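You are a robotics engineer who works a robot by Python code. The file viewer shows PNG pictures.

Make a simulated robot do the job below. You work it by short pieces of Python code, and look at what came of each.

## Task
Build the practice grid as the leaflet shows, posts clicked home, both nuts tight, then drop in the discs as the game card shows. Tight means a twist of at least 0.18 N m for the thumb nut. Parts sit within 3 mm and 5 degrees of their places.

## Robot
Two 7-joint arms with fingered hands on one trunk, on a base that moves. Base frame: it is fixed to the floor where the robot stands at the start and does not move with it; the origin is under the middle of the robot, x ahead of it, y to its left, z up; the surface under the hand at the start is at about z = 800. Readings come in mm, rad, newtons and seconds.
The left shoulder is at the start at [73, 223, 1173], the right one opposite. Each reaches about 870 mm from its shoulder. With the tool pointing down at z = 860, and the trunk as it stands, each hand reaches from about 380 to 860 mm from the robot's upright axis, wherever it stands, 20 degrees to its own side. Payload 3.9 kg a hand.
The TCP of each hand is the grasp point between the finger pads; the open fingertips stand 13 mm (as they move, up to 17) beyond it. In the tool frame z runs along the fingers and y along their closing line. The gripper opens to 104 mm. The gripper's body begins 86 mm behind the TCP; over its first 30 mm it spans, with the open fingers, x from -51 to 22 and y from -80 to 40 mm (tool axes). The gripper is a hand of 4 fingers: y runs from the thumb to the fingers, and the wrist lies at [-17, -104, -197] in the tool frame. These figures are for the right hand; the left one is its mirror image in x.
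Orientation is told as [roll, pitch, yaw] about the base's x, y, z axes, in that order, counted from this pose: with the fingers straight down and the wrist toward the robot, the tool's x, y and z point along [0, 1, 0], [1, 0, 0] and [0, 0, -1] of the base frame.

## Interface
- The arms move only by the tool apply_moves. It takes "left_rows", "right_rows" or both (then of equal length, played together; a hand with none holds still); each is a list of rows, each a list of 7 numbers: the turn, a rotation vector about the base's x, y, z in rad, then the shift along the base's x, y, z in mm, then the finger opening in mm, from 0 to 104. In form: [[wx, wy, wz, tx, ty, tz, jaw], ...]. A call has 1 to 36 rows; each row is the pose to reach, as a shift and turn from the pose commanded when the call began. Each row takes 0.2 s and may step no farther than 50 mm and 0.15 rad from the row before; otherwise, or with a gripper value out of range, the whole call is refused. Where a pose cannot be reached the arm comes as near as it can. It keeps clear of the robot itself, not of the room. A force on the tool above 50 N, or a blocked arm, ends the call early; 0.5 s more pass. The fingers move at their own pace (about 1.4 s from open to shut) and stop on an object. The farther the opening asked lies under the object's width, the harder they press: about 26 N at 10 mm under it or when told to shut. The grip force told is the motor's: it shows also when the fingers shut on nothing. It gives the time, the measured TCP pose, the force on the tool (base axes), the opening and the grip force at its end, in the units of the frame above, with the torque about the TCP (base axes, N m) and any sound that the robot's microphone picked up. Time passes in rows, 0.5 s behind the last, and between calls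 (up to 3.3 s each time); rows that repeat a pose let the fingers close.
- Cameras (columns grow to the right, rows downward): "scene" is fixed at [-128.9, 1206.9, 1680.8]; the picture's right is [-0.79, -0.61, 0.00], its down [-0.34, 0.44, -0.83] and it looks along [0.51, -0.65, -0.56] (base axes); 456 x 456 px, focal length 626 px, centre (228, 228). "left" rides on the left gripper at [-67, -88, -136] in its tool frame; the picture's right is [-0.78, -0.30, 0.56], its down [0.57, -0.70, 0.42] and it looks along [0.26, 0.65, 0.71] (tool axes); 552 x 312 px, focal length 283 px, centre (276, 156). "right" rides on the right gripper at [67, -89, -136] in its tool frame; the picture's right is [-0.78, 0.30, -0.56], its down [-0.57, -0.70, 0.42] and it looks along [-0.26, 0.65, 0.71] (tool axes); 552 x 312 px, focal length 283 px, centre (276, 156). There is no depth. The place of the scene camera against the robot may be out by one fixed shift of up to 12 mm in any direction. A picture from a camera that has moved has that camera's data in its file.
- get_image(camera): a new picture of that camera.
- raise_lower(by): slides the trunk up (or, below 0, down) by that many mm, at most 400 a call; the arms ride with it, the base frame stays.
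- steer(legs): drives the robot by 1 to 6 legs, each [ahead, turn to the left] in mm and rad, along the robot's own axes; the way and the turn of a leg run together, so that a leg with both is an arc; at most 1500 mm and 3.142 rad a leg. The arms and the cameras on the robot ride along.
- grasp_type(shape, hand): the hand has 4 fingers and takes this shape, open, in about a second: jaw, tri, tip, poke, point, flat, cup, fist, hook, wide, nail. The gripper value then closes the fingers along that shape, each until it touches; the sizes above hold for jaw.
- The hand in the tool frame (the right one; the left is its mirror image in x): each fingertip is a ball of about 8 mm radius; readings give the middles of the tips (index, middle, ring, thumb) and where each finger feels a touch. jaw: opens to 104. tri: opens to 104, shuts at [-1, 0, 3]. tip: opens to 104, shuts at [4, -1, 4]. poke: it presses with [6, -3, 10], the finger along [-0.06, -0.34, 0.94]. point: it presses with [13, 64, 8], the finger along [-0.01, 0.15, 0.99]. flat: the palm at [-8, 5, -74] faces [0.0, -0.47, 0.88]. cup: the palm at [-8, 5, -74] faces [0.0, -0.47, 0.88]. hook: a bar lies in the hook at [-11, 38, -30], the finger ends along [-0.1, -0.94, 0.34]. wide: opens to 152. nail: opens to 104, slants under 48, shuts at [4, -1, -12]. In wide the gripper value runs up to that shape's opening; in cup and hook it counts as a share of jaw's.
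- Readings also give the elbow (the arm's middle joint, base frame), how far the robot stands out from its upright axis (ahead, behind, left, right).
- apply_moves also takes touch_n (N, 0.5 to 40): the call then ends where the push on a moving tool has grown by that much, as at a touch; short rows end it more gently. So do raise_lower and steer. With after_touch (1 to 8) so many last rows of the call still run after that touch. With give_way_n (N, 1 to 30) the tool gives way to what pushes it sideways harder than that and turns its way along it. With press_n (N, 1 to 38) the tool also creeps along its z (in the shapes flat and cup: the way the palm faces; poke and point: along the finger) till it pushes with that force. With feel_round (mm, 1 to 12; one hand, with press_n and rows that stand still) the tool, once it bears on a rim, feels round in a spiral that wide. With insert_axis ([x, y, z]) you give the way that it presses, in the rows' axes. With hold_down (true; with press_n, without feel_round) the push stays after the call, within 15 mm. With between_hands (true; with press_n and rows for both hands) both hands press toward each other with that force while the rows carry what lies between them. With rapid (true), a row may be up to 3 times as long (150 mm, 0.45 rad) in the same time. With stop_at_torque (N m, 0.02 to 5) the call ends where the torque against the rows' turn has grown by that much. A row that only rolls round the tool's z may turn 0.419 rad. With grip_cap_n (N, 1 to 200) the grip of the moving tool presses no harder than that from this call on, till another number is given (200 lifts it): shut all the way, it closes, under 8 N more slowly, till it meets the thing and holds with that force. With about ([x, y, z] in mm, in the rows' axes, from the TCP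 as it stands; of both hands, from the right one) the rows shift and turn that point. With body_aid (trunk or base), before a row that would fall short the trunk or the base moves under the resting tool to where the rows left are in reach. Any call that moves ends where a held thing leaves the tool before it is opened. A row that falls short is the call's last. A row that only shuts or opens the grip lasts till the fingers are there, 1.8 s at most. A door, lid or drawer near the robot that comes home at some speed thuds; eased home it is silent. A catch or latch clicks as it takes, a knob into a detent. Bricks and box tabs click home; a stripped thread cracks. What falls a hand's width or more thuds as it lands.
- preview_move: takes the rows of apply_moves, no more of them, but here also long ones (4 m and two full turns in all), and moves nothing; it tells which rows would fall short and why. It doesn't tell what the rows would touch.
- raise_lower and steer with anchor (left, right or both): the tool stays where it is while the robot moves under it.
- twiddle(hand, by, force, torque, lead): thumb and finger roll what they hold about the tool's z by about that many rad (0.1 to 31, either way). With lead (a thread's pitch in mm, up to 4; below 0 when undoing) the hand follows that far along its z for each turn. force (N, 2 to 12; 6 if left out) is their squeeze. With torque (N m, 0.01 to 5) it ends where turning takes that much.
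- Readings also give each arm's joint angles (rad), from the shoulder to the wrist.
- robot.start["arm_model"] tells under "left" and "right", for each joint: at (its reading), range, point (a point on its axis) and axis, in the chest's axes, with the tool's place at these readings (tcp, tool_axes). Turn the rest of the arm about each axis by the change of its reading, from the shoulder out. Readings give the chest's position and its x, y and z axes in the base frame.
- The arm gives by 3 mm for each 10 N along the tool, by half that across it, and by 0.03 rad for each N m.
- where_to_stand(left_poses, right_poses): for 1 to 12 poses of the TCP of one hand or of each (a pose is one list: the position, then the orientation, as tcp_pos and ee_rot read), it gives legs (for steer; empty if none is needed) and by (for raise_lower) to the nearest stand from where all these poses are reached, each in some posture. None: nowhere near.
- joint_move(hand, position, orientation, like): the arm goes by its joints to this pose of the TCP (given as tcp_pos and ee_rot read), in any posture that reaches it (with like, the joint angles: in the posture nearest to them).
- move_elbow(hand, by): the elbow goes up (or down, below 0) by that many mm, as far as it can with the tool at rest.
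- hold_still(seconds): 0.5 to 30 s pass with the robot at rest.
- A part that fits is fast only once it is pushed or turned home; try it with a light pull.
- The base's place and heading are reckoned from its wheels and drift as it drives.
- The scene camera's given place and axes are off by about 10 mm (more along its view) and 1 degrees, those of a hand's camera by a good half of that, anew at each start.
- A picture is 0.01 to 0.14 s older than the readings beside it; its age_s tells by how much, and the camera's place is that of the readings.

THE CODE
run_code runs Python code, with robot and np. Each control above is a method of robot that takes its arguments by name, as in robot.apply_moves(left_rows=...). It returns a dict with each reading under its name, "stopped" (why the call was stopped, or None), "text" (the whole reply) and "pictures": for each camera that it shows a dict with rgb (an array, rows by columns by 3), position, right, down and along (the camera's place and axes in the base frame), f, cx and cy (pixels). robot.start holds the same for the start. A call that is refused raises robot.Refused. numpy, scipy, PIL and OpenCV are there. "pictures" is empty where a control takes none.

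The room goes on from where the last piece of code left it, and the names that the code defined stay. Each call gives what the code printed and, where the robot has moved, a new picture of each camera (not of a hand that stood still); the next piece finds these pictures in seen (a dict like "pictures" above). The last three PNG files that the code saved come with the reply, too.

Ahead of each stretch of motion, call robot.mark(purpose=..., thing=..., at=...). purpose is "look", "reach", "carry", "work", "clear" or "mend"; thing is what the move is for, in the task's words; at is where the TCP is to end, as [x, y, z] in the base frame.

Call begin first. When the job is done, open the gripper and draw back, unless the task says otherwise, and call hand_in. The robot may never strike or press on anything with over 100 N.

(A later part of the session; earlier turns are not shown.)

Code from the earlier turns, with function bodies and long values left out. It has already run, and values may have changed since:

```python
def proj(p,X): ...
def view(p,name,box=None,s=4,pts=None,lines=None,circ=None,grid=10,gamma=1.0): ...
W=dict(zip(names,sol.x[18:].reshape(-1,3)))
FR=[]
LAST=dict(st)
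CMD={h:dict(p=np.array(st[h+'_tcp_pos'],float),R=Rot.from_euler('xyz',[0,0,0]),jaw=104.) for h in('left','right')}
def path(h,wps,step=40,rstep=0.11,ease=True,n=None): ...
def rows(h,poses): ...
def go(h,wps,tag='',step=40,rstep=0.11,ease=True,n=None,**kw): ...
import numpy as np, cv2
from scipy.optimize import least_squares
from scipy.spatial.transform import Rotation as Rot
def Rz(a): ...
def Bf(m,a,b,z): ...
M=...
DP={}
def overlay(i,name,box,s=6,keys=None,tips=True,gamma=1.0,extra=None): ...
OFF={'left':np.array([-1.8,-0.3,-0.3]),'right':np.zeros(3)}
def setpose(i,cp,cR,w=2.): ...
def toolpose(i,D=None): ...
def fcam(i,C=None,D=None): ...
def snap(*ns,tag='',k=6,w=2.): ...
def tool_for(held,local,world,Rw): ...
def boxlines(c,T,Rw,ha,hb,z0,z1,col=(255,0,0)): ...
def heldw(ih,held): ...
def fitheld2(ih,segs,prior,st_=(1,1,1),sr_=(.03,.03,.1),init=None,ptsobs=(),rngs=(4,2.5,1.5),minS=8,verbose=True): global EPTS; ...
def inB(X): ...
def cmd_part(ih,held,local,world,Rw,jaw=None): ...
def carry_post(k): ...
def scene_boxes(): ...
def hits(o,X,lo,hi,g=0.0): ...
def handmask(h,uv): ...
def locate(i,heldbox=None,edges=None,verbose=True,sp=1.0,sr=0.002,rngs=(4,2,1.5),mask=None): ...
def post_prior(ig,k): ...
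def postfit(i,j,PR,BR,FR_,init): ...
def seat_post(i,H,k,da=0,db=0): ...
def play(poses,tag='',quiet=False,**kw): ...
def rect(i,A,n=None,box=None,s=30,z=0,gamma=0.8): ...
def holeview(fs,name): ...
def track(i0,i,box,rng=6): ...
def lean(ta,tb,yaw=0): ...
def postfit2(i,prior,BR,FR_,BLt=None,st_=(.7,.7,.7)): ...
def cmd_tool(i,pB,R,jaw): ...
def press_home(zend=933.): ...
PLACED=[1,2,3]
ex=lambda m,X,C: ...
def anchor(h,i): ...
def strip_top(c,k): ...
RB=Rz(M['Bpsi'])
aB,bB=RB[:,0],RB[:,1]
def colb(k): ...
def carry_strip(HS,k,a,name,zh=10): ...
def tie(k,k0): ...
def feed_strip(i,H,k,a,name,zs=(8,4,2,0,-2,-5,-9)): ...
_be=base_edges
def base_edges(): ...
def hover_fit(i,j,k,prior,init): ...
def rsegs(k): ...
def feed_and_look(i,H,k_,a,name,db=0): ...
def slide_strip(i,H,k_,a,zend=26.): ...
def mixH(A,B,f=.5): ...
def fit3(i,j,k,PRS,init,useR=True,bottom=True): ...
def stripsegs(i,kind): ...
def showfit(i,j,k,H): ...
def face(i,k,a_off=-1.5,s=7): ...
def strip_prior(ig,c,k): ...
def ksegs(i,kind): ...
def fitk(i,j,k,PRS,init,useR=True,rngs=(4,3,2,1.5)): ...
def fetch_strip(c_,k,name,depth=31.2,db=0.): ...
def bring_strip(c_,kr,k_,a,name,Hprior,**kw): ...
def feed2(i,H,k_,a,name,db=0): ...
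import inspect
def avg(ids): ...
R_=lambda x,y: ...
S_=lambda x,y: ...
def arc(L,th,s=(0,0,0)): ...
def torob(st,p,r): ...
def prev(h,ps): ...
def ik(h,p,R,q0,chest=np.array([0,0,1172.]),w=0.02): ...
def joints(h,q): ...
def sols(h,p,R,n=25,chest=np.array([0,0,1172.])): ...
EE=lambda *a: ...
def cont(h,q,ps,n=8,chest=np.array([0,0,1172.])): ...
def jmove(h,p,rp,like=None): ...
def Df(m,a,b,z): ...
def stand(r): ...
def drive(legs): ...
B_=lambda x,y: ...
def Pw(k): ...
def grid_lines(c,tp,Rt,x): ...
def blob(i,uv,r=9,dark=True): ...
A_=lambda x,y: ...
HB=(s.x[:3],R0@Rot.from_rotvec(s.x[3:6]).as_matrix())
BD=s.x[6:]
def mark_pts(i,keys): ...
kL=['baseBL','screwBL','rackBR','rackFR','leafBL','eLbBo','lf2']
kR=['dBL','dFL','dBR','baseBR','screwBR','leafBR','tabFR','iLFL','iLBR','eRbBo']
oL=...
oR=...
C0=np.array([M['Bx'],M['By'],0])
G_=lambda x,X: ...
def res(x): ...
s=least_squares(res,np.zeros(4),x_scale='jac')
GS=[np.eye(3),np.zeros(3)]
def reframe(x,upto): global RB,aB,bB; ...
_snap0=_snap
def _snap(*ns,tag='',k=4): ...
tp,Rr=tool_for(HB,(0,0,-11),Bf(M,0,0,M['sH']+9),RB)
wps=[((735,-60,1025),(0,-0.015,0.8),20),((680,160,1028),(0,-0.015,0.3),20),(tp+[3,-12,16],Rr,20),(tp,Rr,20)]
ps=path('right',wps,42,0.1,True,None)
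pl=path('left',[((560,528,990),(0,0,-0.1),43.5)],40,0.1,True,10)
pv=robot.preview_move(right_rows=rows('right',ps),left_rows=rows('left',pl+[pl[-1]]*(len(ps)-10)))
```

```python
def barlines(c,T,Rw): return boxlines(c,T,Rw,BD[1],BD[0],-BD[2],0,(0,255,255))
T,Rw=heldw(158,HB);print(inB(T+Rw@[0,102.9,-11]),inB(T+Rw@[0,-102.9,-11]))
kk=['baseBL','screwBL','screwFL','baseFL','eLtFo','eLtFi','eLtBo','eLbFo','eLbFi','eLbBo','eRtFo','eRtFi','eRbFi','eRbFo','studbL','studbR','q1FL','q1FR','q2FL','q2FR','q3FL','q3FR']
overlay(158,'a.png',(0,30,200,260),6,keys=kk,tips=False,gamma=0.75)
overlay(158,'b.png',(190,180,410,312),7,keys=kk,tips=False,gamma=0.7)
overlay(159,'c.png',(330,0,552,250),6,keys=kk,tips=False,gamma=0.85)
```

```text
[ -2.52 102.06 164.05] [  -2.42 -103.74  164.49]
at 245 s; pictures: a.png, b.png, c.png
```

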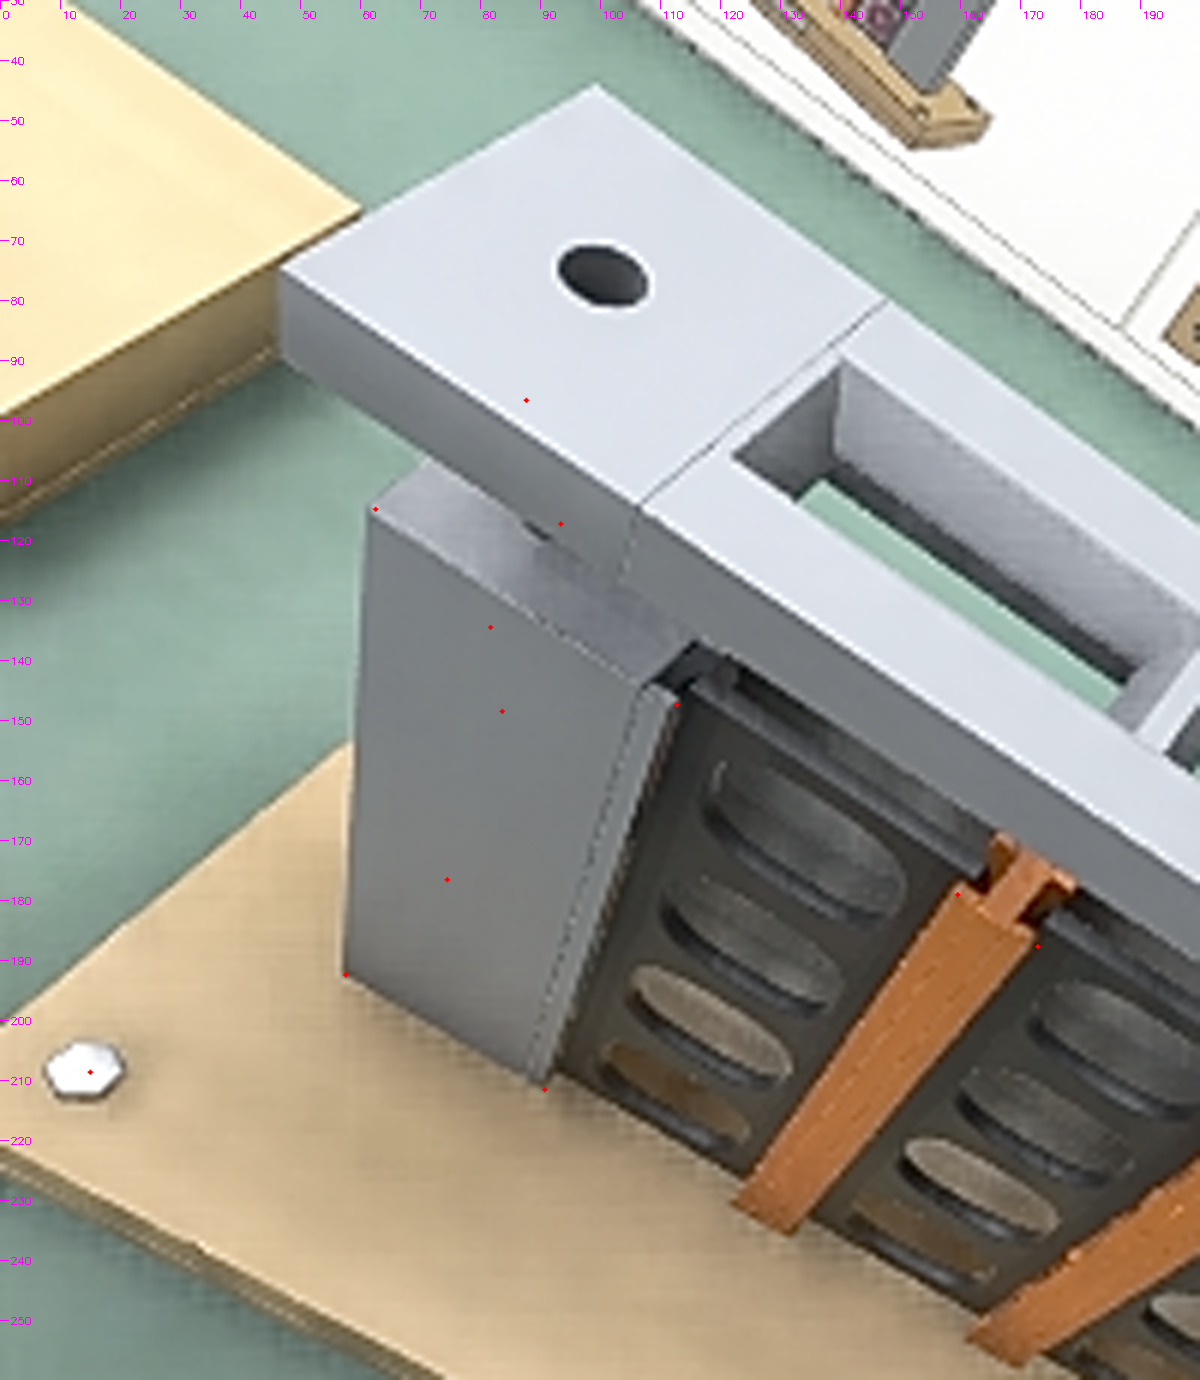

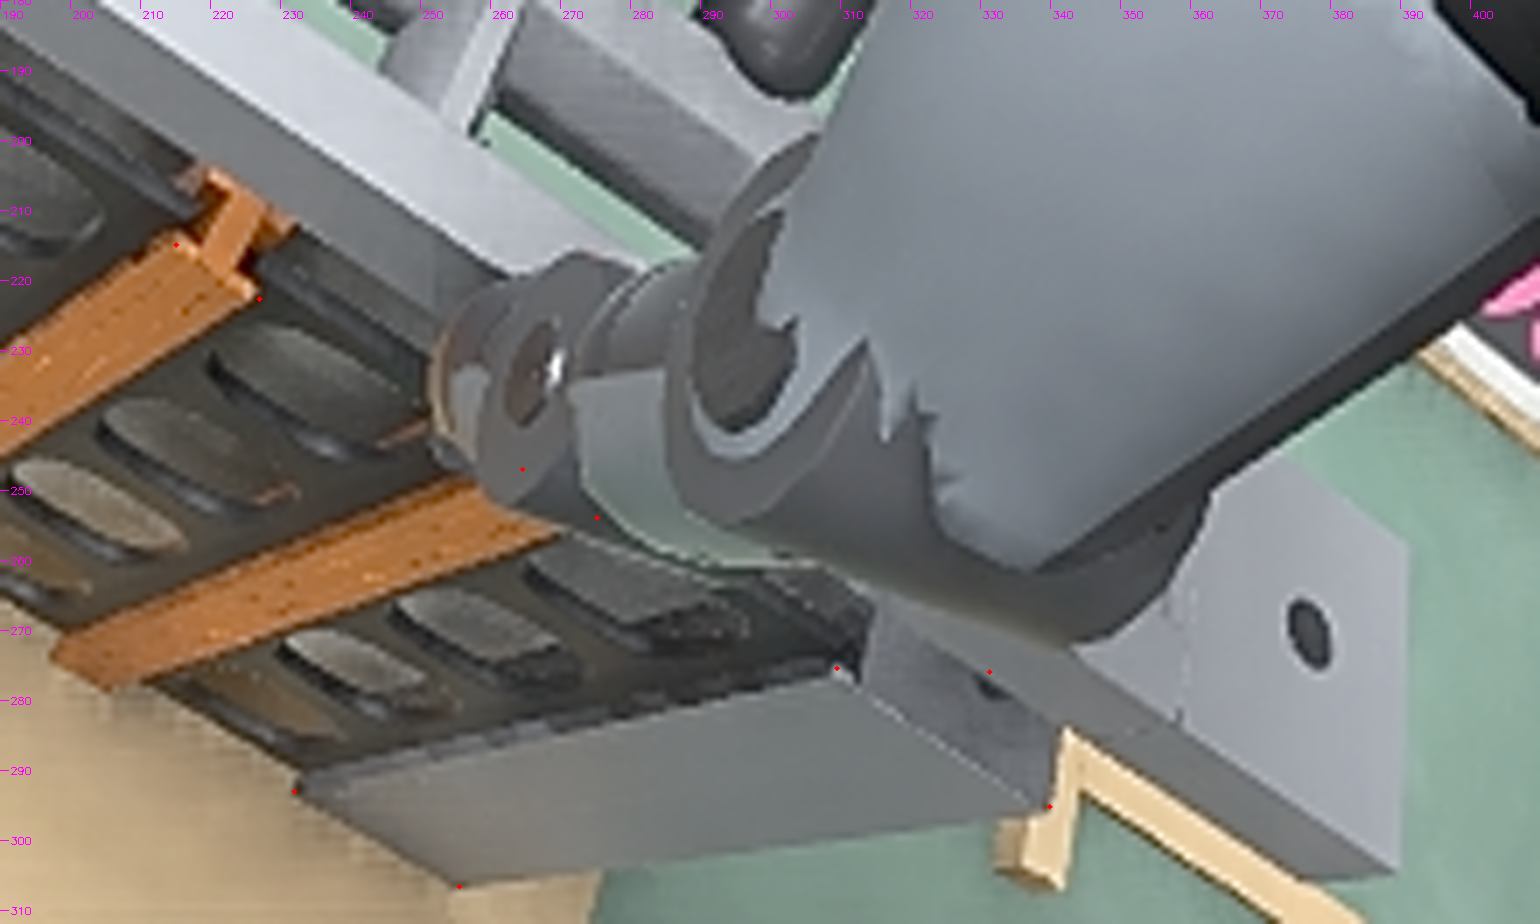

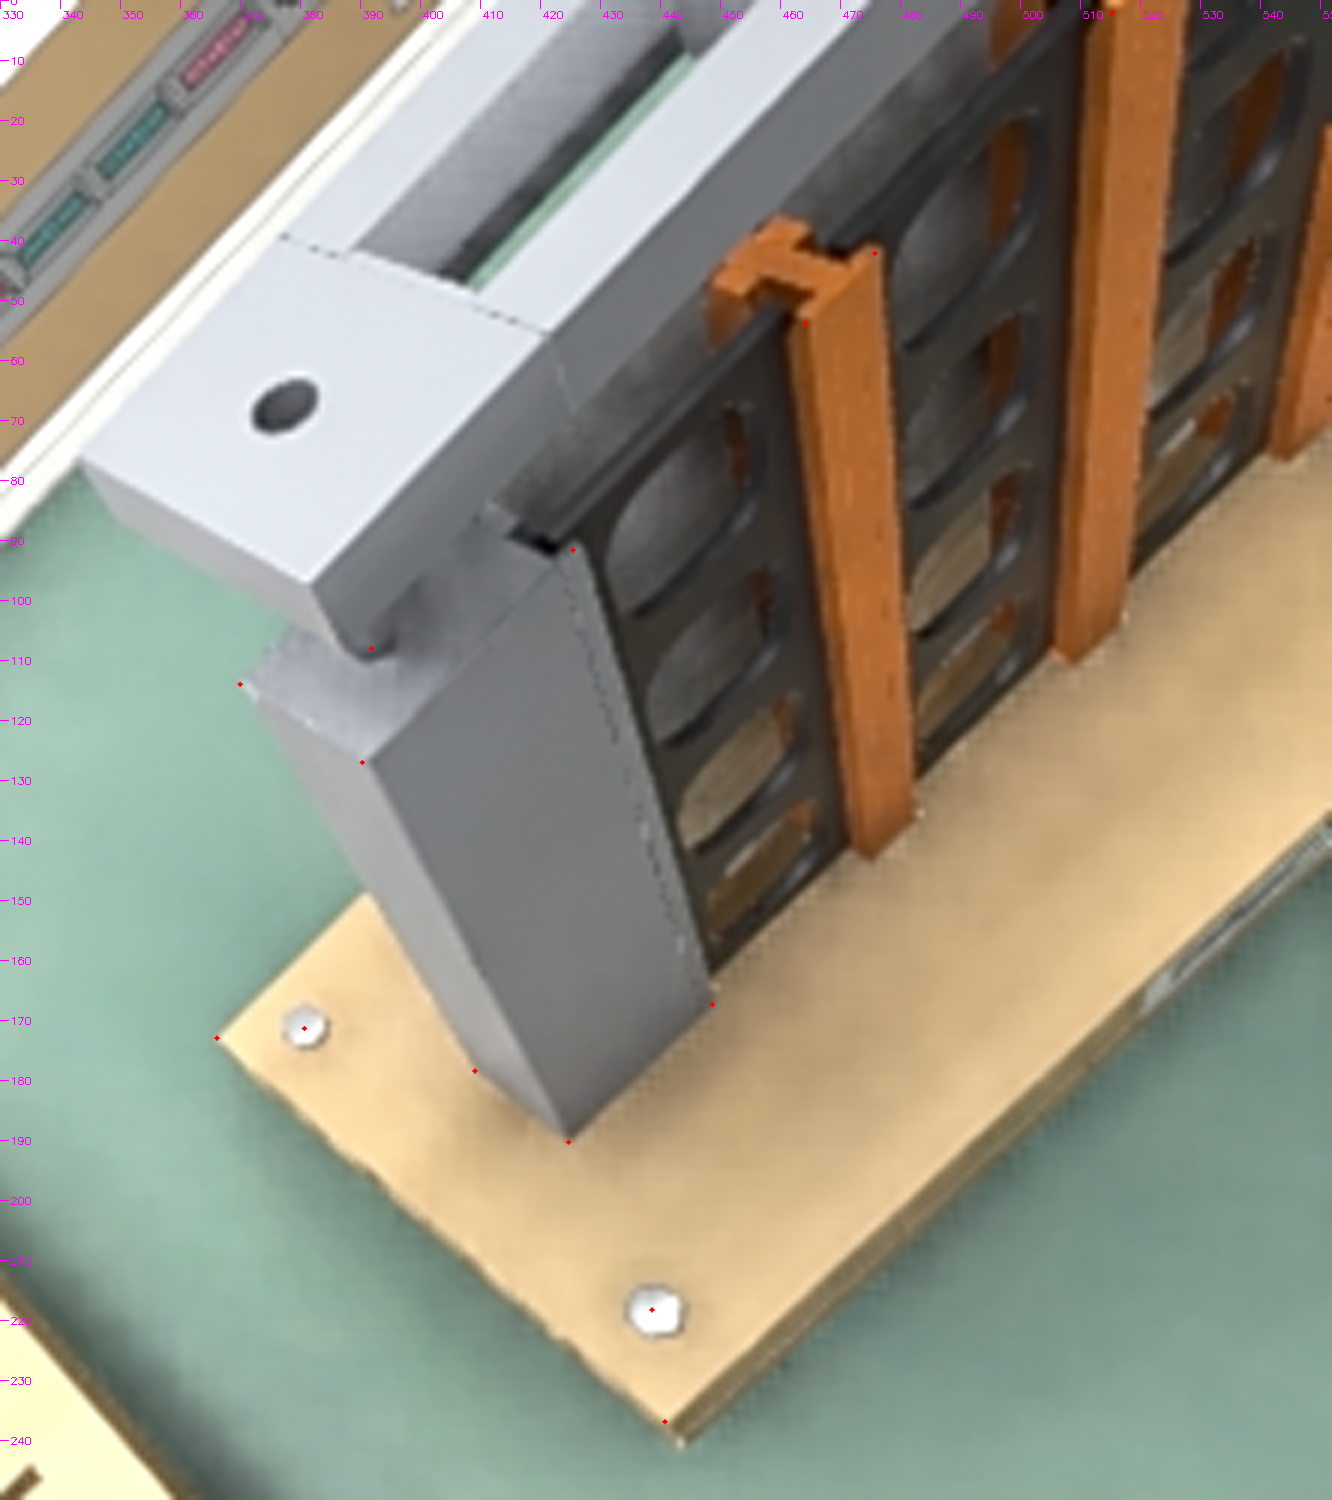

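```python
from matplotlib.path import Path as MP
```

```text
Traceback (most recent call last):
  File "code121", line 1, in <module>
    from matplotlib.path import Path as MP
ModuleNotFoundError: No module named 'matplotlib'
at 245 s; pictures: none, as the robot has not moved
```

```python
def polymask(P):
    im=np.zeros((312,552),np.uint8);cv2.fillPoly(im,[np.array(P,np.int32)],1);im=cv2.dilate(im,np.ones((5,5),np.uint8))
    return lambda uv:im[np.clip(uv[...,1].astype(int),0,311),np.clip(uv[...,0].astype(int),0,551)]>0
mRbar=polymask([(265,160),(300,100),(350,70),(380,60),(552,100),(552,312),(500,312),(425,210),(363,255),(350,275),(305,263),(285,264),(260,254),(248,232),(262,213),(290,212),(306,197),(285,192)])
PLACED[:]=[1,2,3] if 3 not in PLACED else PLACED
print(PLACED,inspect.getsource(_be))
def barsegs(iR,iL):
    Lh,w,th=BD[:3]
    S=[(iR,(w,Lh-2,0),(w,15,0),14),(iR,(-w,Lh-2,0),(-w,-5,0),14),(iR,(-w+2,Lh,0),(w-2,Lh,0),8),(iR,(-w,Lh-1,-th),(-w,Lh-14,-th),4),(iR,(-w,Lh,-1.5),(-w,Lh,-th+1.5),3),
       (iR,(-w+2,-Lh,0),(w-2,-Lh,0),8),(iR,(-w,-Lh+2,0),(-w,-80,0),7),(iR,(w,-Lh+2,0),(w,-98,0),4)]
    if iL is not None: S+=[(iL,(w,Lh-2,0),(w,60,0),10),(iL,(-w,Lh-2,0),(-w,35,0),12),(iL,(-w+2,Lh,0),(w-2,Lh,0),8),(iL,(-w+16,Lh,-th),(w-2,Lh,-th),4)]
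    return S
def measure_bar(iR,iL,init,draw=True):
    hb=init
    for it in range(2):
        lo,hi=(-BD[1],-BD[0],-BD[2]),(BD[1],BD[0],0)
        locate(iR,heldbox=(hb,lo,hi),mask=mRbar,sp=2,sr=0.004,verbose=it==1)
        if iL is not None:
            T,Rw=heldw(iR,hb);tp,Rt=toolpose(iL);locate(iL,heldbox=((Rt.T@(T-tp),Rt.T@Rw),lo,hi),sp=2,sr=0.004,verbose=it==1)
        T,Rw=heldw(iR,hb);po=[]
        for i,b,r_ in[(iR,102.9,11),(iR,-102.9,7)]+([(iL,102.9,8)] if iL is not None else []):
            try: po.append((i,(0,b,0),blob(i,proj(fcam(i),T+Rw@[0,b,0]),r_)[0],0.25))
            except Exception as e: print('blob',e)
        hb=fitheld2(iR,barsegs(iR,iL),hb,(3,3,3),(.05,.05,.05),ptsobs=po,verbose=it==1)
    T,Rw=heldw(iR,hb)
    print('hole L',inB(T+Rw@[0,102.9,-BD[2]]),'hole R',inB(T+Rw@[0,-102.9,-BD[2]]),'tilt deg',np.degrees(Rot.from_matrix(RB.T@Rw).as_rotvec()),[np.round(proj(fcam(i),T+Rw@np.array(X))-uv,1) for i,X,uv,sg in po])
    return hb
HB2=measure_bar(158,159,HB);print(HB2[0],HB[0])
HB3=measure_bar(158,None,HB)
def gridlines(c): return [(proj(c,Bf(M,*A)),proj(c,Bf(M,*B))) for A,B,o in base_edges()]
T,Rw=heldw(158,HB2)
overlay(158,'a.png',(0,30,410,312),4,tips=False,gamma=0.75,extra=gridlines(fcam(158))+barlines(fcam(158),T,Rw))
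overlay(159,'c.png',(330,0,552,250),6,tips=False,gamma=0.85,extra=gridlines(fcam(159))+barlines(fcam(159),T,Rw))
```

```text
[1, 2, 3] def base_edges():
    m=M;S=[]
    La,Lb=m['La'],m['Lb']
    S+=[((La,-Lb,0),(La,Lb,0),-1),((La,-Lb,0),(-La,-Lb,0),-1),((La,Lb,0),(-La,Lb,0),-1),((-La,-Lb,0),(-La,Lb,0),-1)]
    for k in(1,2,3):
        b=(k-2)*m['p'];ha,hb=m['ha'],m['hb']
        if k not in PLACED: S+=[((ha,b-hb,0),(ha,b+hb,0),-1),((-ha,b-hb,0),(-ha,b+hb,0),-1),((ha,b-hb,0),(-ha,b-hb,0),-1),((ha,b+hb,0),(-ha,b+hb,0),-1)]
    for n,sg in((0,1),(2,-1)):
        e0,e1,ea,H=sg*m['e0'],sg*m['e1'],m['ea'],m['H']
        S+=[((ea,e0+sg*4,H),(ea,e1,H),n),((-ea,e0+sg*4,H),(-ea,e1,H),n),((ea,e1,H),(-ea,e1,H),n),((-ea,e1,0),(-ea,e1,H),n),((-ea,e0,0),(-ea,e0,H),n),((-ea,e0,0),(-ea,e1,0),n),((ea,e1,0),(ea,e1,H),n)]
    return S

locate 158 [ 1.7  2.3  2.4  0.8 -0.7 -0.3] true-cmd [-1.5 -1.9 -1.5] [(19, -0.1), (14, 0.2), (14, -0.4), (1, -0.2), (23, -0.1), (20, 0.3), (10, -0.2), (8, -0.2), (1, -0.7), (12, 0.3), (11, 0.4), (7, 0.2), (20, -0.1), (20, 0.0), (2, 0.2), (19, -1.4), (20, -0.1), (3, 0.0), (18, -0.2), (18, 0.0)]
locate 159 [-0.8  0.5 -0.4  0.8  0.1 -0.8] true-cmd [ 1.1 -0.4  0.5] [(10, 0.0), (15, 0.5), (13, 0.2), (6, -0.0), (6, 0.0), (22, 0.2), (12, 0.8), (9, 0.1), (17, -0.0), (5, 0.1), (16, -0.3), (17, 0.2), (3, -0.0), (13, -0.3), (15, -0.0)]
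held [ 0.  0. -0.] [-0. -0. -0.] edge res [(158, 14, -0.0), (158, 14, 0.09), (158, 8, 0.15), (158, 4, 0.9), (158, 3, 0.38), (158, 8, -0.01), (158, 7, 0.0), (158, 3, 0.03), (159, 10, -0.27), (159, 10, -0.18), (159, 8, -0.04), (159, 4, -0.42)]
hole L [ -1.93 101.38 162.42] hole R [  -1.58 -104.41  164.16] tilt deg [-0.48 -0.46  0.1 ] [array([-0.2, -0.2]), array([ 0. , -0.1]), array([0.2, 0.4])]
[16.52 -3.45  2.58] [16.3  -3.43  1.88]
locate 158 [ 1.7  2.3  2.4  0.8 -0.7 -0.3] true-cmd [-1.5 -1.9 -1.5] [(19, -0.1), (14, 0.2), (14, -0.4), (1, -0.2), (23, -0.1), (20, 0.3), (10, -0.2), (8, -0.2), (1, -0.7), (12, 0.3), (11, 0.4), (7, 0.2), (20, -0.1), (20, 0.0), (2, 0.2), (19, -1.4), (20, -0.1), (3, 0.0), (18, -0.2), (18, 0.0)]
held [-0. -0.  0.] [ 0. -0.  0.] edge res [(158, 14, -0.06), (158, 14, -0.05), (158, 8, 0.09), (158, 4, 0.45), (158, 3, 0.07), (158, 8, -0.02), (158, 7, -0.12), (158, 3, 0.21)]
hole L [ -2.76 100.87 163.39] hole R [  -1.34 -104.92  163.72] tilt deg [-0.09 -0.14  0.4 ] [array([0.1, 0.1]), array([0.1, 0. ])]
at 245 s; pictures: a.png, c.png
```

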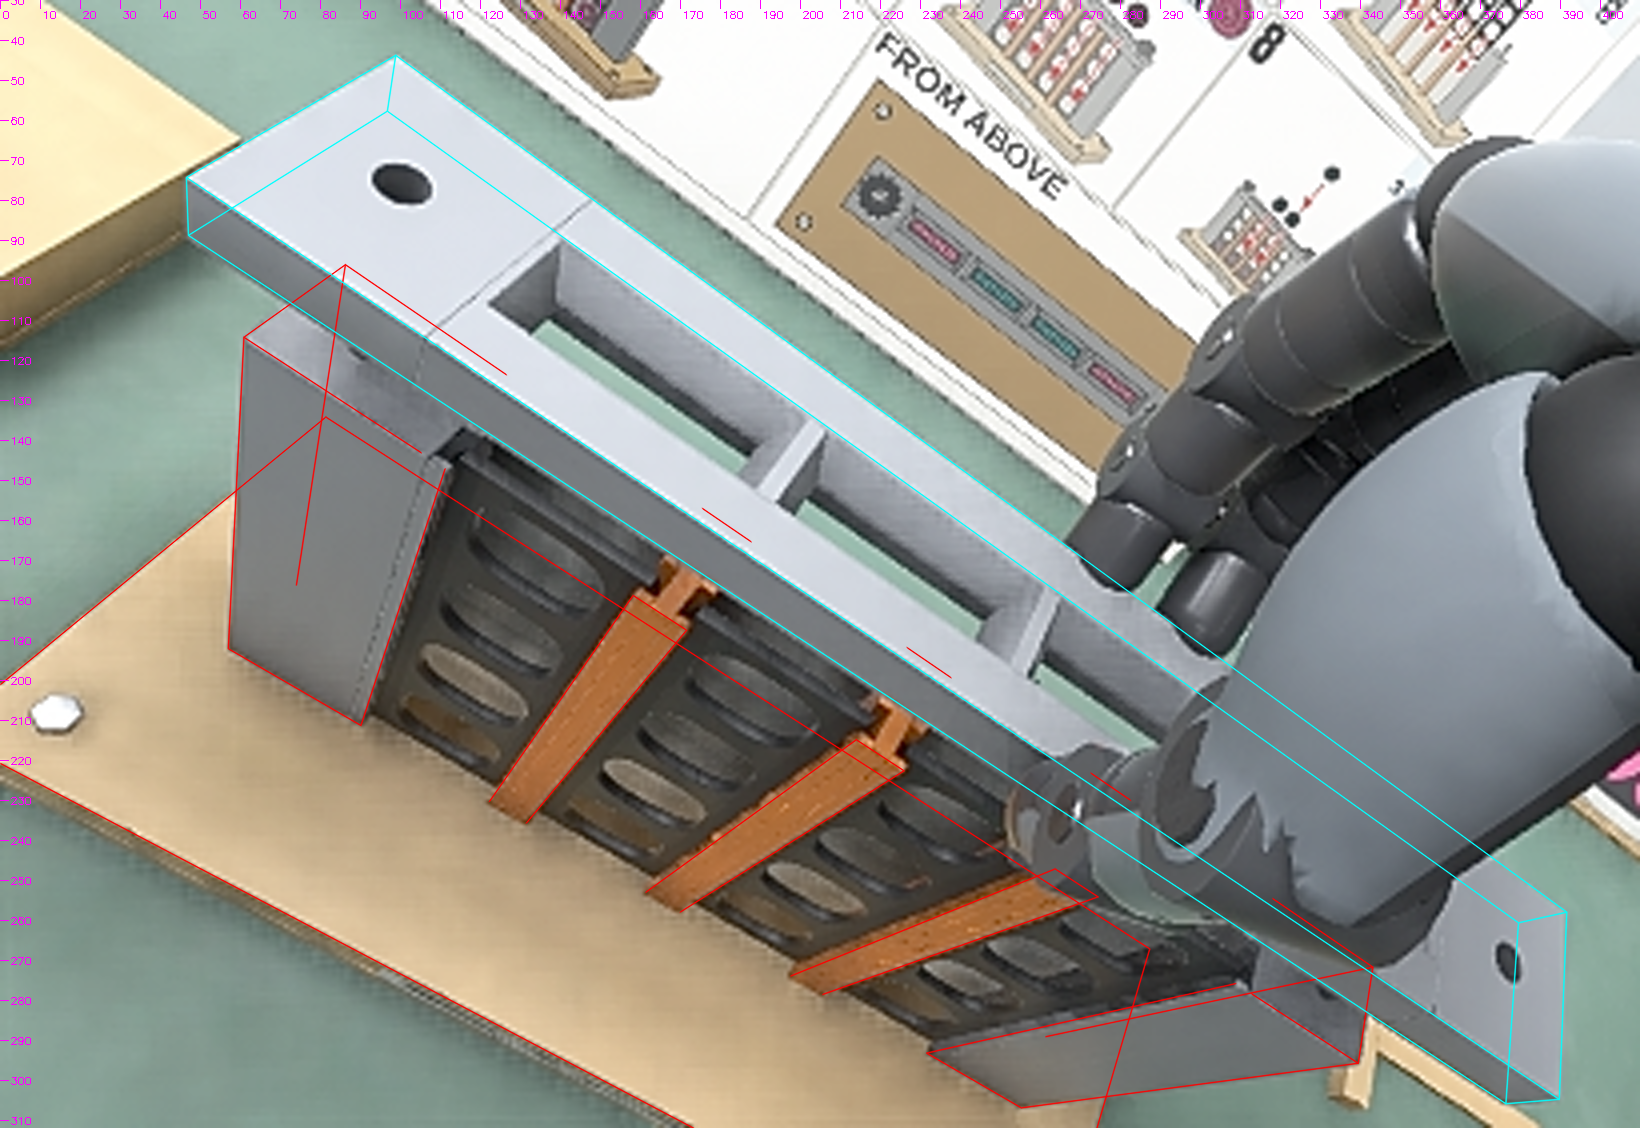

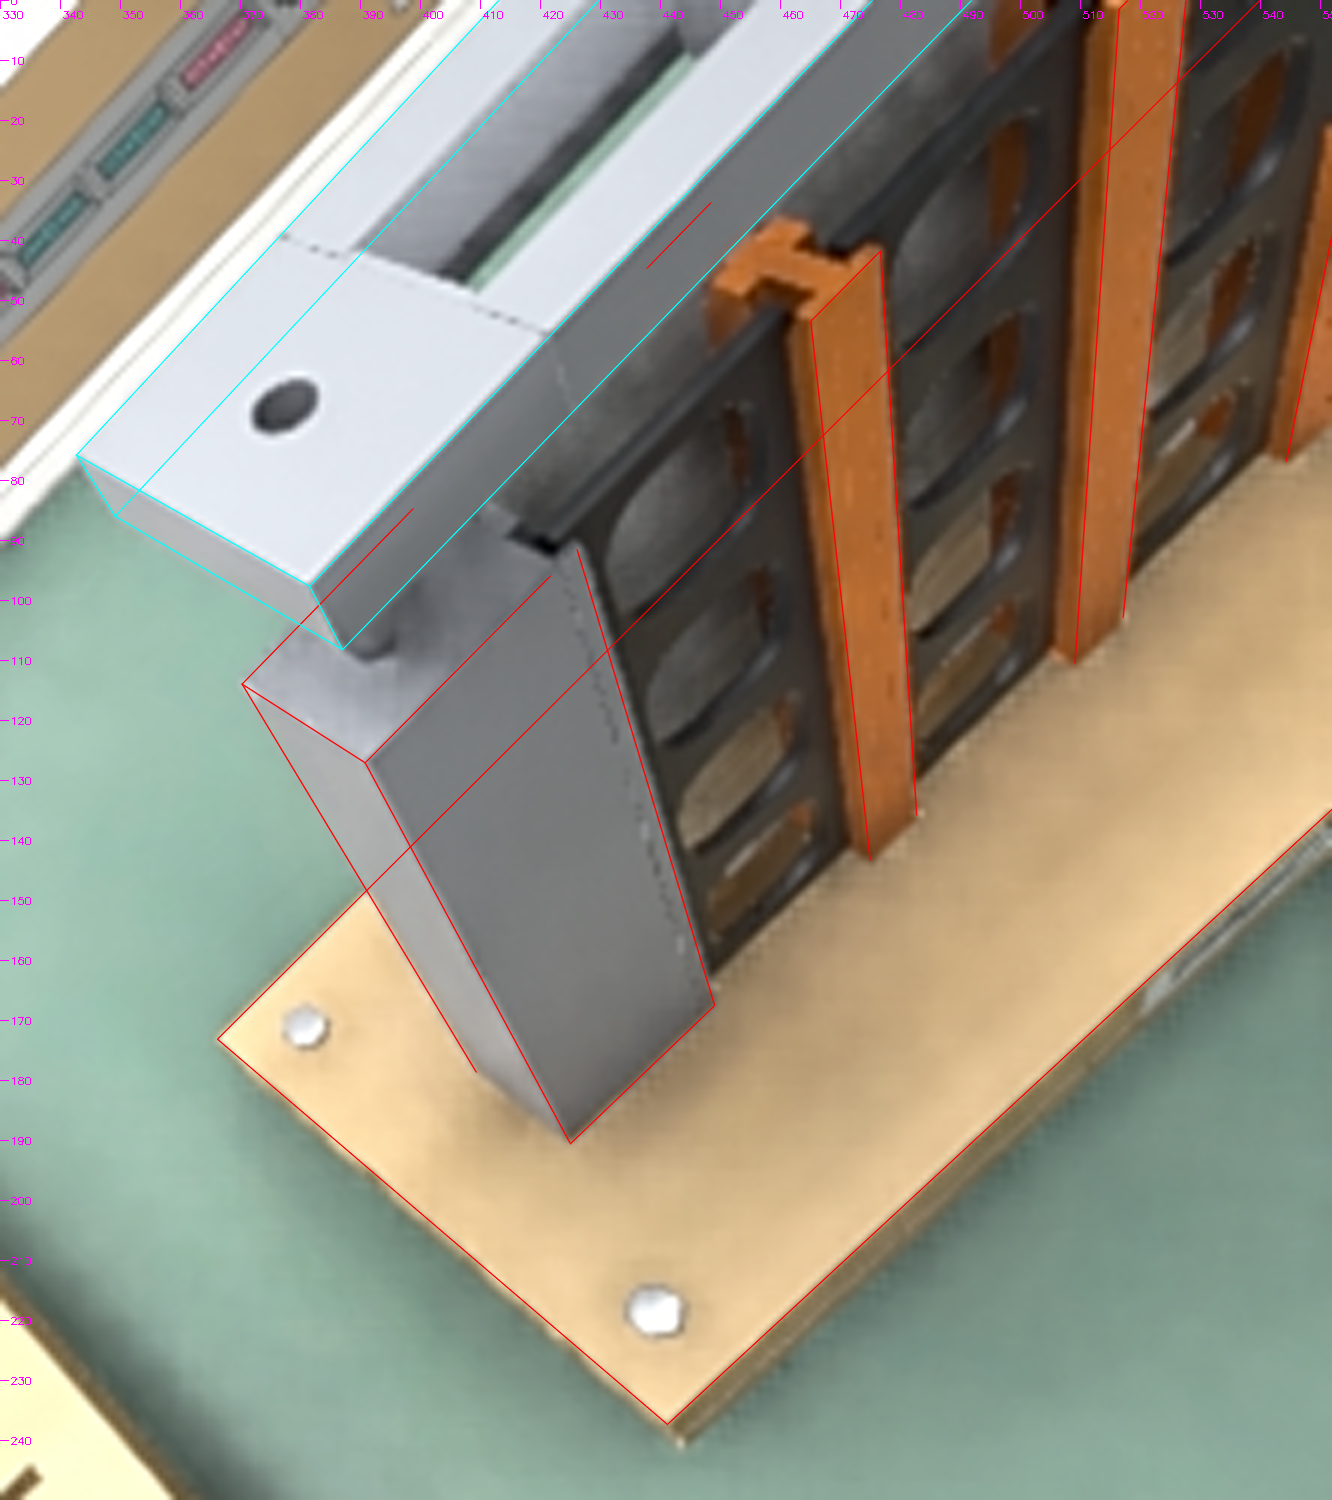

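```python
HB=HB2
wp=cmd_part(158,HB,(0,0,-11),Bf(M,0,0,M['sH']+2.5),RB@Rot.from_rotvec([-0.004,0,0]).as_matrix(),20);print(wp[0],wp[1].as_euler('xyz'))
r=go('right',[wp],n=3)
iR,iL=snap('right','left',tag='bar near studs',w=0.3)
DP[iL]=DP[159].copy();FR[iL]['tp'],FR[iL]['Rt']=FR[159]['tp'],FR[159]['Rt']
HB=measure_bar(iR,iL,HB)
```

```text
[612.66 316.35 996.17] [ 0.01 -0.01  0.16]
{'t': 245.5, 'stopped': None, 'right_tcp_pos': [611.7, 314.0, 994.9], 'right_ee_rot': [0.012, -0.014, 0.154], 'right_force': [0.8, 0.0, -0.7], 'right_torque': [0.0, -0.02, 0.02], 'right_opening': 27.0, 'right_gripper_force': 19.0, 'right_fingertips': [[9.4, 20.3, 3.7], [-11.3, 20.7, 3.9], [-30.2, -5.2, -63.3], [-0.3, -23.1, 2.7]], 'right_touch': [[9.7, 15.9, 3.6], [-10.9, 14.5, 2.7], None, [-0.4, -17.8, 2.7]], 'right_elbow': [534.2, -71.3, 1157.8]}
right joints allow a turn about the tool's z of: [1.047, -2.443]
cmd [612.66 316.35 996.17]
frames {'right': 161, 'left': 162}
locate 161 [3.1 3.7 1.9 1.1 0.5 0.2] true-cmd [ 1.3 -1.9 -0. ] [(18, -0.1), (13, 0.2), (16, -0.5), (3, 0.0), (23, 0.2), (20, 0.3), (10, -0.2), (8, -0.3), (2, -0.5), (14, 0.3), (12, 0.3), (6, 0.3), (20, -0.1), (21, -0.0), (2, -0.4), (19, -1.4), (19, -0.2), (2, 0.4), (18, -0.1), (18, 0.0)]
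locate 162 [-0.7  0.8 -0.7  0.9  0.1 -0.5] true-cmd [ 1.2 -0.3  0.8] [(10, 0.1), (15, 0.4), (13, 0.1), (12, -0.3), (4, 0.1), (22, 0.2), (12, 0.8), (9, 0.1), (19, -0.0), (5, 0.2), (16, -0.4), (17, 0.2), (1, 0.2), (13, -0.3), (15, 0.0)]
held [-0. -0.  0.] [0. 0. 0.] edge res [(161, 14, 0.03), (161, 14, 0.05), (161, 8, 0.17), (161, 4, 0.92), (161, 3, 0.54), (161, 8, 0.03), (161, 7, 0.05), (161, 3, -0.11), (162, 10, -0.47), (162, 10, -0.11), (162, 8, -0.09), (162, 4, -0.37)]
hole L [  3.73 102.59 160.57] hole R [   2.17 -103.21  160.61] tilt deg [-0.01 -0.24 -0.44] [array([-0.2, -0.2]), array([ 0.1, -0. ]), array([0.2, 0.3])]
at 246 s; pictures: scene, right
```

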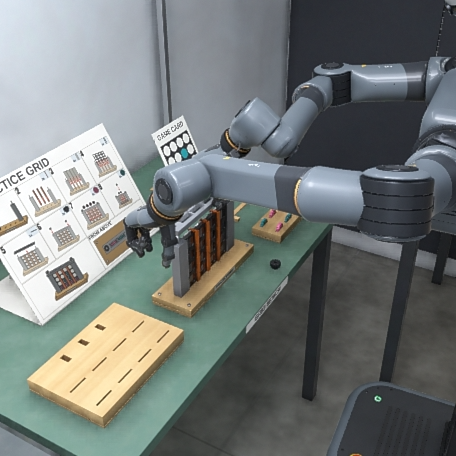

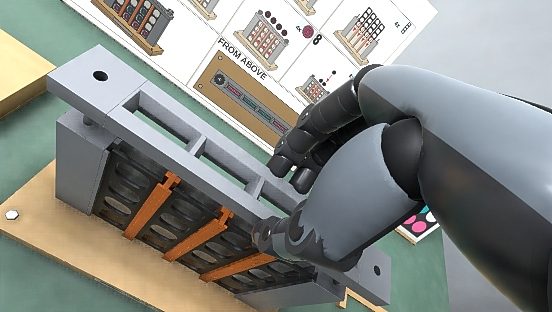

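```python
def nudge(h,da=0,db=0,dz=0,rot=(0,0,0),n=3,jaw=None,**kw):
    c=CMD[h];return go(h,[(c['p']+RB@np.array([da,db,dz],float),Rot.from_rotvec(RB@np.array(rot,float))*c['R'],jaw)],n=n,**kw)
def both(tag):
    iR,iL=snap('right','left',tag=tag,w=0.3)
    DP[iL]=DP[159].copy();FR[iL]['tp'],FR[iL]['Rt']=FR[159]['tp'],FR[159]['Rt'];return iR,iL
r=nudge('right',-2.0,0.2,-2.3,(0,0,0.005))
iR,iL=both('bar near studs 2')
HB=measure_bar(iR,iL,HB)
```

```text
{'t': 246.4, 'stopped': None, 'right_tcp_pos': [610.9, 315.3, 993.2], 'right_ee_rot': [0.014, -0.012, 0.165], 'right_force': [-0.4, 0.4, -0.1], 'right_torque': [0.02, -0.03, -0.01], 'right_opening': 27.0, 'right_gripper_force': 18.6, 'right_fingertips': [[9.4, 20.3, 3.7], [-11.3, 20.7, 3.9], [-30.2, -5.2, -63.3], [-0.3, -23.1, 2.7]], 'right_touch': [[9.2, 15.7, 4.0], [-9.8, 15.5, 2.5], None, [0.2, -17.6, 3.2]], 'right_elbow': [535.0, -69.8, 1155.7]}
right joints allow a turn about the tool's z of: [1.047, -2.443]
cmd [610.65 316.27 993.87]
frames {'right': 163, 'left': 164}
locate 163 [ 3.1  1.4  2.9  1.  -0.4  0.8] true-cmd [ 2.2 -1.   0.1] [(20, -0.2), (13, 0.3), (16, -0.4), (1, 0.4), (12, 0.1), (20, 0.4), (10, -0.3), (8, -0.2), (1, -0.1), (14, 0.3), (13, 0.2), (6, 0.2), (19, -0.1), (21, 0.0), (2, 0.2), (19, -1.5), (20, -0.1), (3, -0.3), (18, 0.0), (18, 0.1)]
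locate 164 [-2.7 -2.7 -3.3  1.   0.5 -2.1] true-cmd [ 1.3 -0.  -0.9] [(10, -0.1), (16, 0.5), (13, 0.1), (12, -0.4), (3, -0.3), (22, 0.0), (12, 0.6), (9, -0.0), (19, -0.1), (4, 0.2), (16, -0.4), (17, 0.4), (2, 1.5), (13, -0.4), (15, -0.1)]
held [-0.01  0.01 -0.03] [-0.02  0.08  0.  ] edge res [(163, 14, -0.5), (163, 14, -0.3), (163, 8, -0.05), (163, 4, 0.55), (163, 3, 0.01), (163, 8, -0.0), (163, 7, 0.08), (163, 3, -0.29), (164, 10, 0.33), (164, 11, 0.81), (164, 8, 0.07), (164, 4, -0.33)]
hole L [  2.   103.94 157.29] hole R [   1.87 -101.86  158.89] tilt deg [-0.44 -0.38 -0.04] [array([-0.9,  0.1]), array([-0. , -0.2]), array([-0.5, -0. ])]
at 246 s; pictures: scene
```

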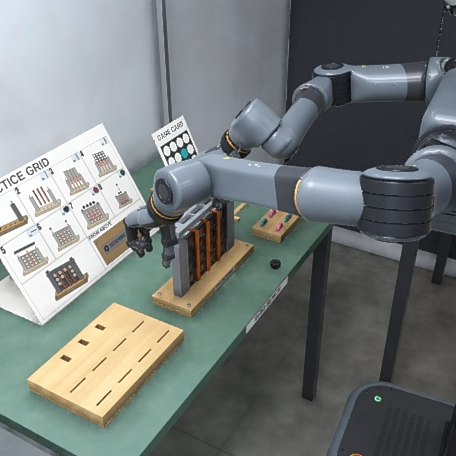

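```python
def shift(i,j,box):
    a=FR[i]['p']['rgb'][box[1]:box[3],box[0]:box[2]].mean(2).astype(np.float32);b=FR[j]['p']['rgb'][box[1]:box[3],box[0]:box[2]].mean(2).astype(np.float32)
    Wm=np.eye(2,3,dtype=np.float32);cv2.findTransformECC(a,b,Wm,cv2.MOTION_TRANSLATION,(3,100,1e-6),None,3);return Wm[:,2]
for j in(162,164): print(j,shift(159,j,(360,150,470,245)),shift(159,j,(260,5,340,70)),shift(159,j,(470,60,545,140)))
print(measure_bar(163,None,HB)[0])
T,Rw=heldw(163,HB)
overlay(164,'c.png',(330,20,552,250),6,tips=False,gamma=0.85,extra=gridlines(fcam(164))+barlines(fcam(164),T,Rw))
```

```text
162 [ 0.05 -0.01] [0.18 0.07] [0.04 0.24]
164 [0.09 0.03] [0.17 0.11] [0.12 0.18]
locate 163 [ 3.1  1.4  2.9  1.  -0.4  0.8] true-cmd [ 2.2 -1.   0.1] [(20, -0.2), (13, 0.3), (16, -0.4), (1, 0.4), (12, 0.1), (20, 0.4), (10, -0.3), (8, -0.2), (1, -0.1), (14, 0.3), (13, 0.2), (6, 0.2), (19, -0.1), (21, 0.0), (2, 0.2), (19, -1.5), (20, -0.1), (3, -0.3), (18, 0.0), (18, 0.1)]
held [-0.01 -0.02  0.01] [0.02 0.02 0.01] edge res [(163, 14, -0.07), (163, 14, -0.03), (163, 8, 0.17), (163, 4, 0.47), (163, 3, -0.02), (163, 8, 0.01), (163, 7, -0.11), (163, 3, 0.11)]
hole L [  0.67 102.92 159.43] hole R [   2.3  -102.87  158.01] tilt deg [0.39 0.25 0.45] [array([0. , 0.1]), array([0.2, 0.1])]
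[15.95 -3.74  2.26]
at 246 s; pictures: c.png
```

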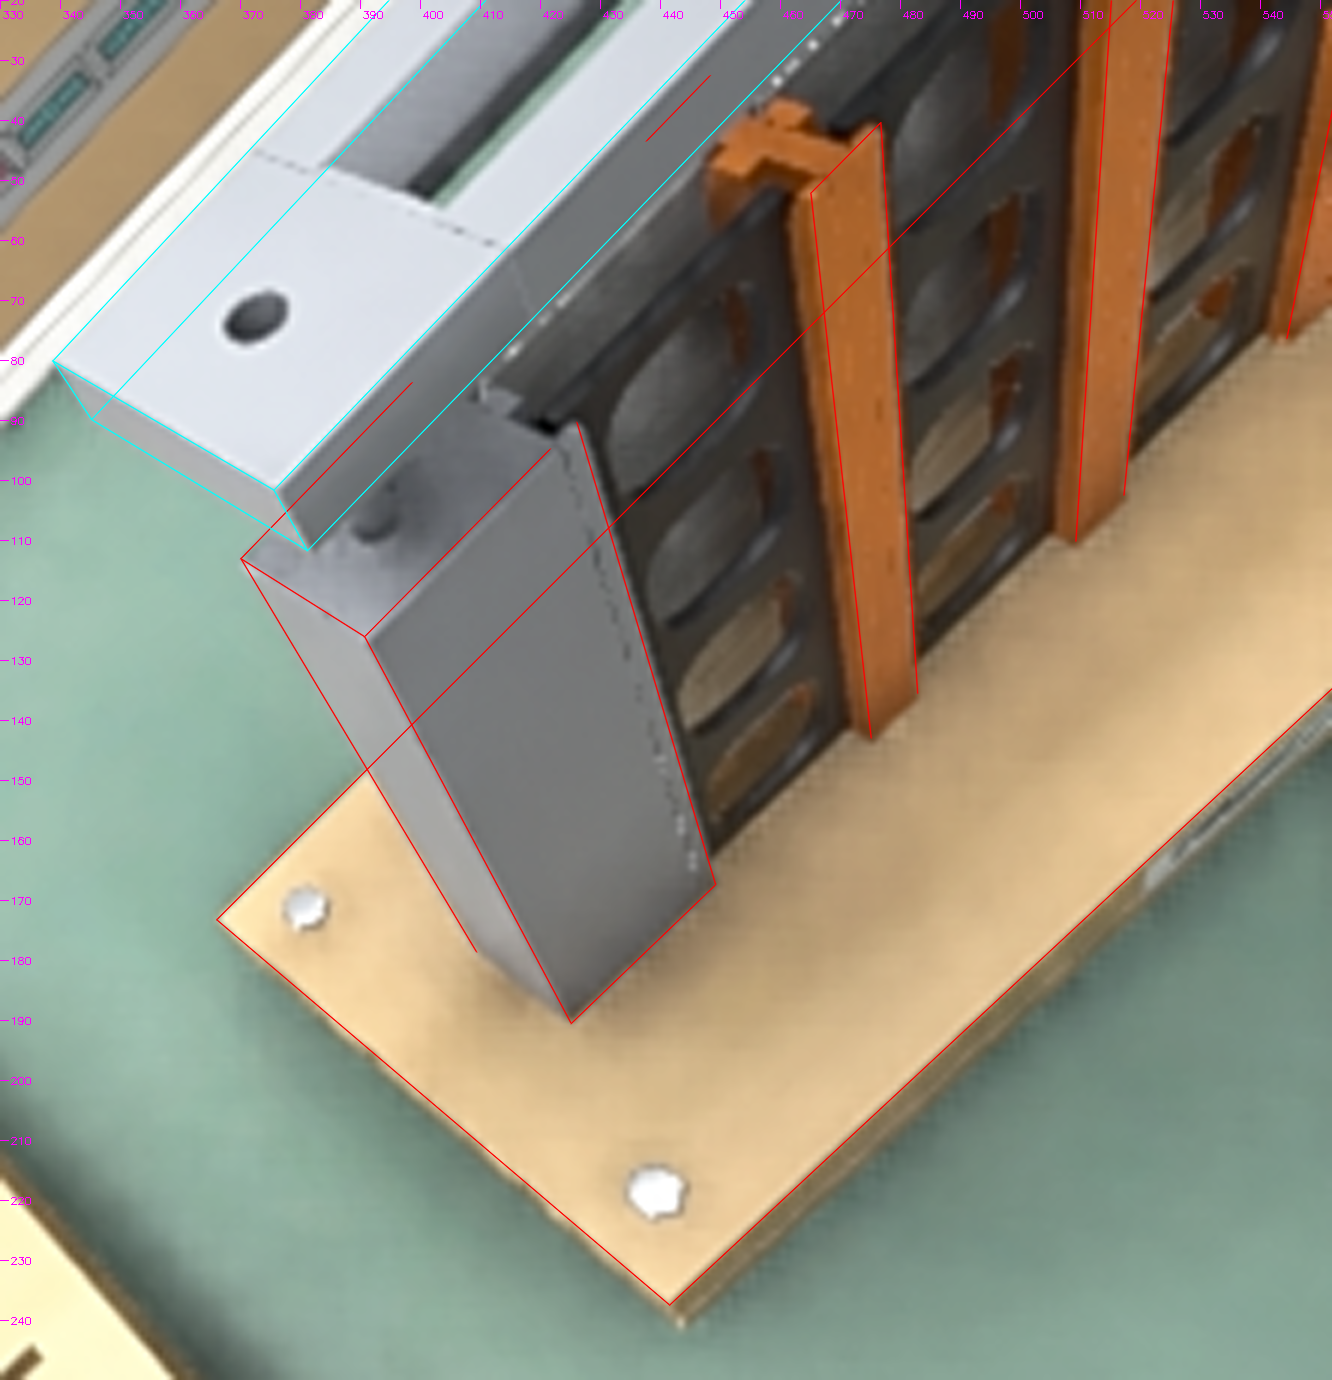

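```python
_locate=locate
def measure_bar2(iR,iL,init):
    global locate
    locate=lambda i,**kw:_locate(i,**kw) if FR[i]['n']=='right' else None
    try: return measure_bar(iR,iL,init)
    finally: locate=_locate
DP[164]=DP[159].copy();HB=measure_bar2(163,164,HB2)
c=CMD['right'];d=RB@np.array([-2.6,-0.5,0])
robot.mark(purpose='work',thing='top bar',at=[float(x) for x in c['p']+d+[0,0,-28]])
ps=[(c['p']+d*min(1,k/7),c['R'],20) for k in range(1,10)]
r=play({'right':ps},press_n=1.2)
iR,iL=both('bar sweep')
HB=measure_bar2(iR,iL,HB)
```

```text
locate 163 [ 3.1  1.4  2.9  1.  -0.4  0.8] true-cmd [ 2.2 -1.   0.1] [(20, -0.2), (13, 0.3), (16, -0.4), (1, 0.4), (12, 0.1), (20, 0.4), (10, -0.3), (8, -0.2), (1, -0.1), (14, 0.3), (13, 0.2), (6, 0.2), (19, -0.1), (21, 0.0), (2, 0.2), (19, -1.5), (20, -0.1), (3, -0.3), (18, 0.0), (18, 0.1)]
held [ 0.  0. -0.] [-0. -0. -0.] edge res [(163, 14, -0.04), (163, 14, 0.05), (163, 8, 0.23), (163, 4, 0.94), (163, 3, 0.26), (163, 8, 0.02), (163, 7, 0.08), (163, 3, -0.14), (164, 10, -0.29), (164, 11, -0.03), (164, 8, -0.06), (164, 4, -0.4)]
hole L [  1.7  103.59 158.19] hole R [   2.01 -102.21  158.59] tilt deg [-0.11 -0.25  0.09] [array([-0.3, -0.2]), array([ 0. , -0.1]), array([0.1, 0.2])]
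{'t': 248.4, 'stopped': None, 'right_tcp_pos': [609.5, 315.2, 990.5], 'right_ee_rot': [0.015, -0.013, 0.162], 'right_force': [0.4, -0.7, 0.4], 'right_mean force': [0.46, -0.19, -0.64], 'right_torque': [0.0, 0.02, -0.01], 'right_opening': 27.0, 'right_gripper_force': 18.2, 'right_fingertips': [[9.4, 20.3, 3.7], [-11.2, 21.5, 2.8], [-30.2, -5.2, -63.3], [-0.3, -23.1, 2.7]], 'right_touch': [[8.8, 16.3, 4.0], [-10.9, 15.7, 3.0], None, [-0.1, -17.6, 3.0]], 'right_elbow': [534.4, -71.2, 1154.9]}
right joints allow a turn about the tool's z of: [1.047, -2.618]
cmd [609.5 315.2 990.5]
frames {'right': 165, 'left': 166}
locate 165 [ 1.8  0.2  4.4  0.7 -0.4  0.8] true-cmd [ 0.8 -0.7  1. ] [(20, -0.1), (14, 0.2), (16, -0.1), (12, -0.1), (21, 0.3), (10, -0.3), (8, -0.1), (11, 0.2), (12, 0.4), (7, 0.1), (19, -0.1), (20, -0.0), (2, 0.5), (20, -1.5), (20, -0.0), (3, 0.3), (19, 0.0), (19, 0.2)]
held [-0. -0.  0.] [0. 0. 0.] edge res [(165, 14, 0.06), (165, 14, 0.17), (165, 8, 0.2), (165, 4, 1.1), (165, 3, 0.31), (165, 8, -0.03), (165, 7, 0.04), (165, 4, -0.06), (166, 10, -0.5), (166, 11, -0.3), (166, 8, -0.06), (166, 4, -0.41)]
hole L [ -0.7  103.1  155.82] hole R [  -0.81 -102.7   156.04] tilt deg [-0.06 -0.33 -0.03] [array([-0.1, -0.3]), array([ 0.1, -0.1]), array([0.3, 0.3])]
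at 248 s; pictures: scene
```

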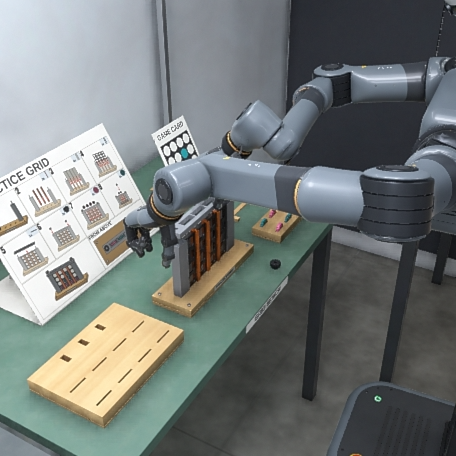

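```python
c=CMD['right'];d=RB@np.array([0.4,-0.1,0])
ps=[(c['p']+d+[0,0,-z],c['R'],20) for z in (1.5,3,5,8,12,16,20,23,25,27,29)]
r=play({'right':ps},touch_n=5)
iR,iL=both('bar down')
HB=measure_bar2(iR,iL,HB)
```

```text
{'t': 251.2, 'stopped': "stopped in row 11 (right hand): the force on the tool changed by as much as was asked; the commanded pose now lies on the row's line, as far along as the tool got", 'right_tcp_pos': [608.7, 314.8, 967.7], 'right_ee_rot': [0.015, -0.013, 0.162], 'right_force': [1.9, -1.3, 1.0], 'right_torque': [-0.01, -0.02, -0.03], 'right_opening': 27.2, 'right_gripper_force': 19.1, 'right_fingertips': [[9.4, 20.3, 3.7], [-11.2, 21.5, 2.8], [-30.2, -5.2, -63.3], [-0.3, -23.1, 2.7]], 'right_touch': [[8.5, 15.9, 3.7], [-10.8, 15.5, 2.9], None, [-0.9, -17.8, 3.2]], 'right_elbow': [535.9, -68.7, 1141.7]}
right joints allow a turn about the tool's z of: [1.047, -2.443] | stopped in row 11 (right hand): the force on the tool changed by as much as was asked; the commanded pose now lies on the row's line, as far along as the tool got
cmd [609.91 315.16 967.7 ]
frames {'right': 167, 'left': 168}
code114:7: RuntimeWarning: invalid value encountered in scalar divide
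  return np.array([x0+.5+(w*X).sum()/w.sum(),y0+.5+(w*Y).sum()/w.sum()]),w.sum()
Traceback (most recent call last):
  File "code127", line 5, in <module>
    HB=measure_bar2(iR,iL,HB)
  File "code126", line 5, in measure_bar2
    try: return measure_bar(iR,iL,init)
                ~~~~~~~~~~~^^^^^^^^^^^^
  File "code122", line 24, in measure_bar
    hb=fitheld2(iR,barsegs(iR,iL),hb,(3,3,3),(.05,.05,.05),ptsobs=po,verbose=it==1)
  File "code19", line 45, in fitheld2
    s=least_squares(res,x,x_scale='jac',loss='soft_l1');x=s.x
ValueError: Residuals are not finite in the initial point.
at 251 s; pictures: scene, right
```

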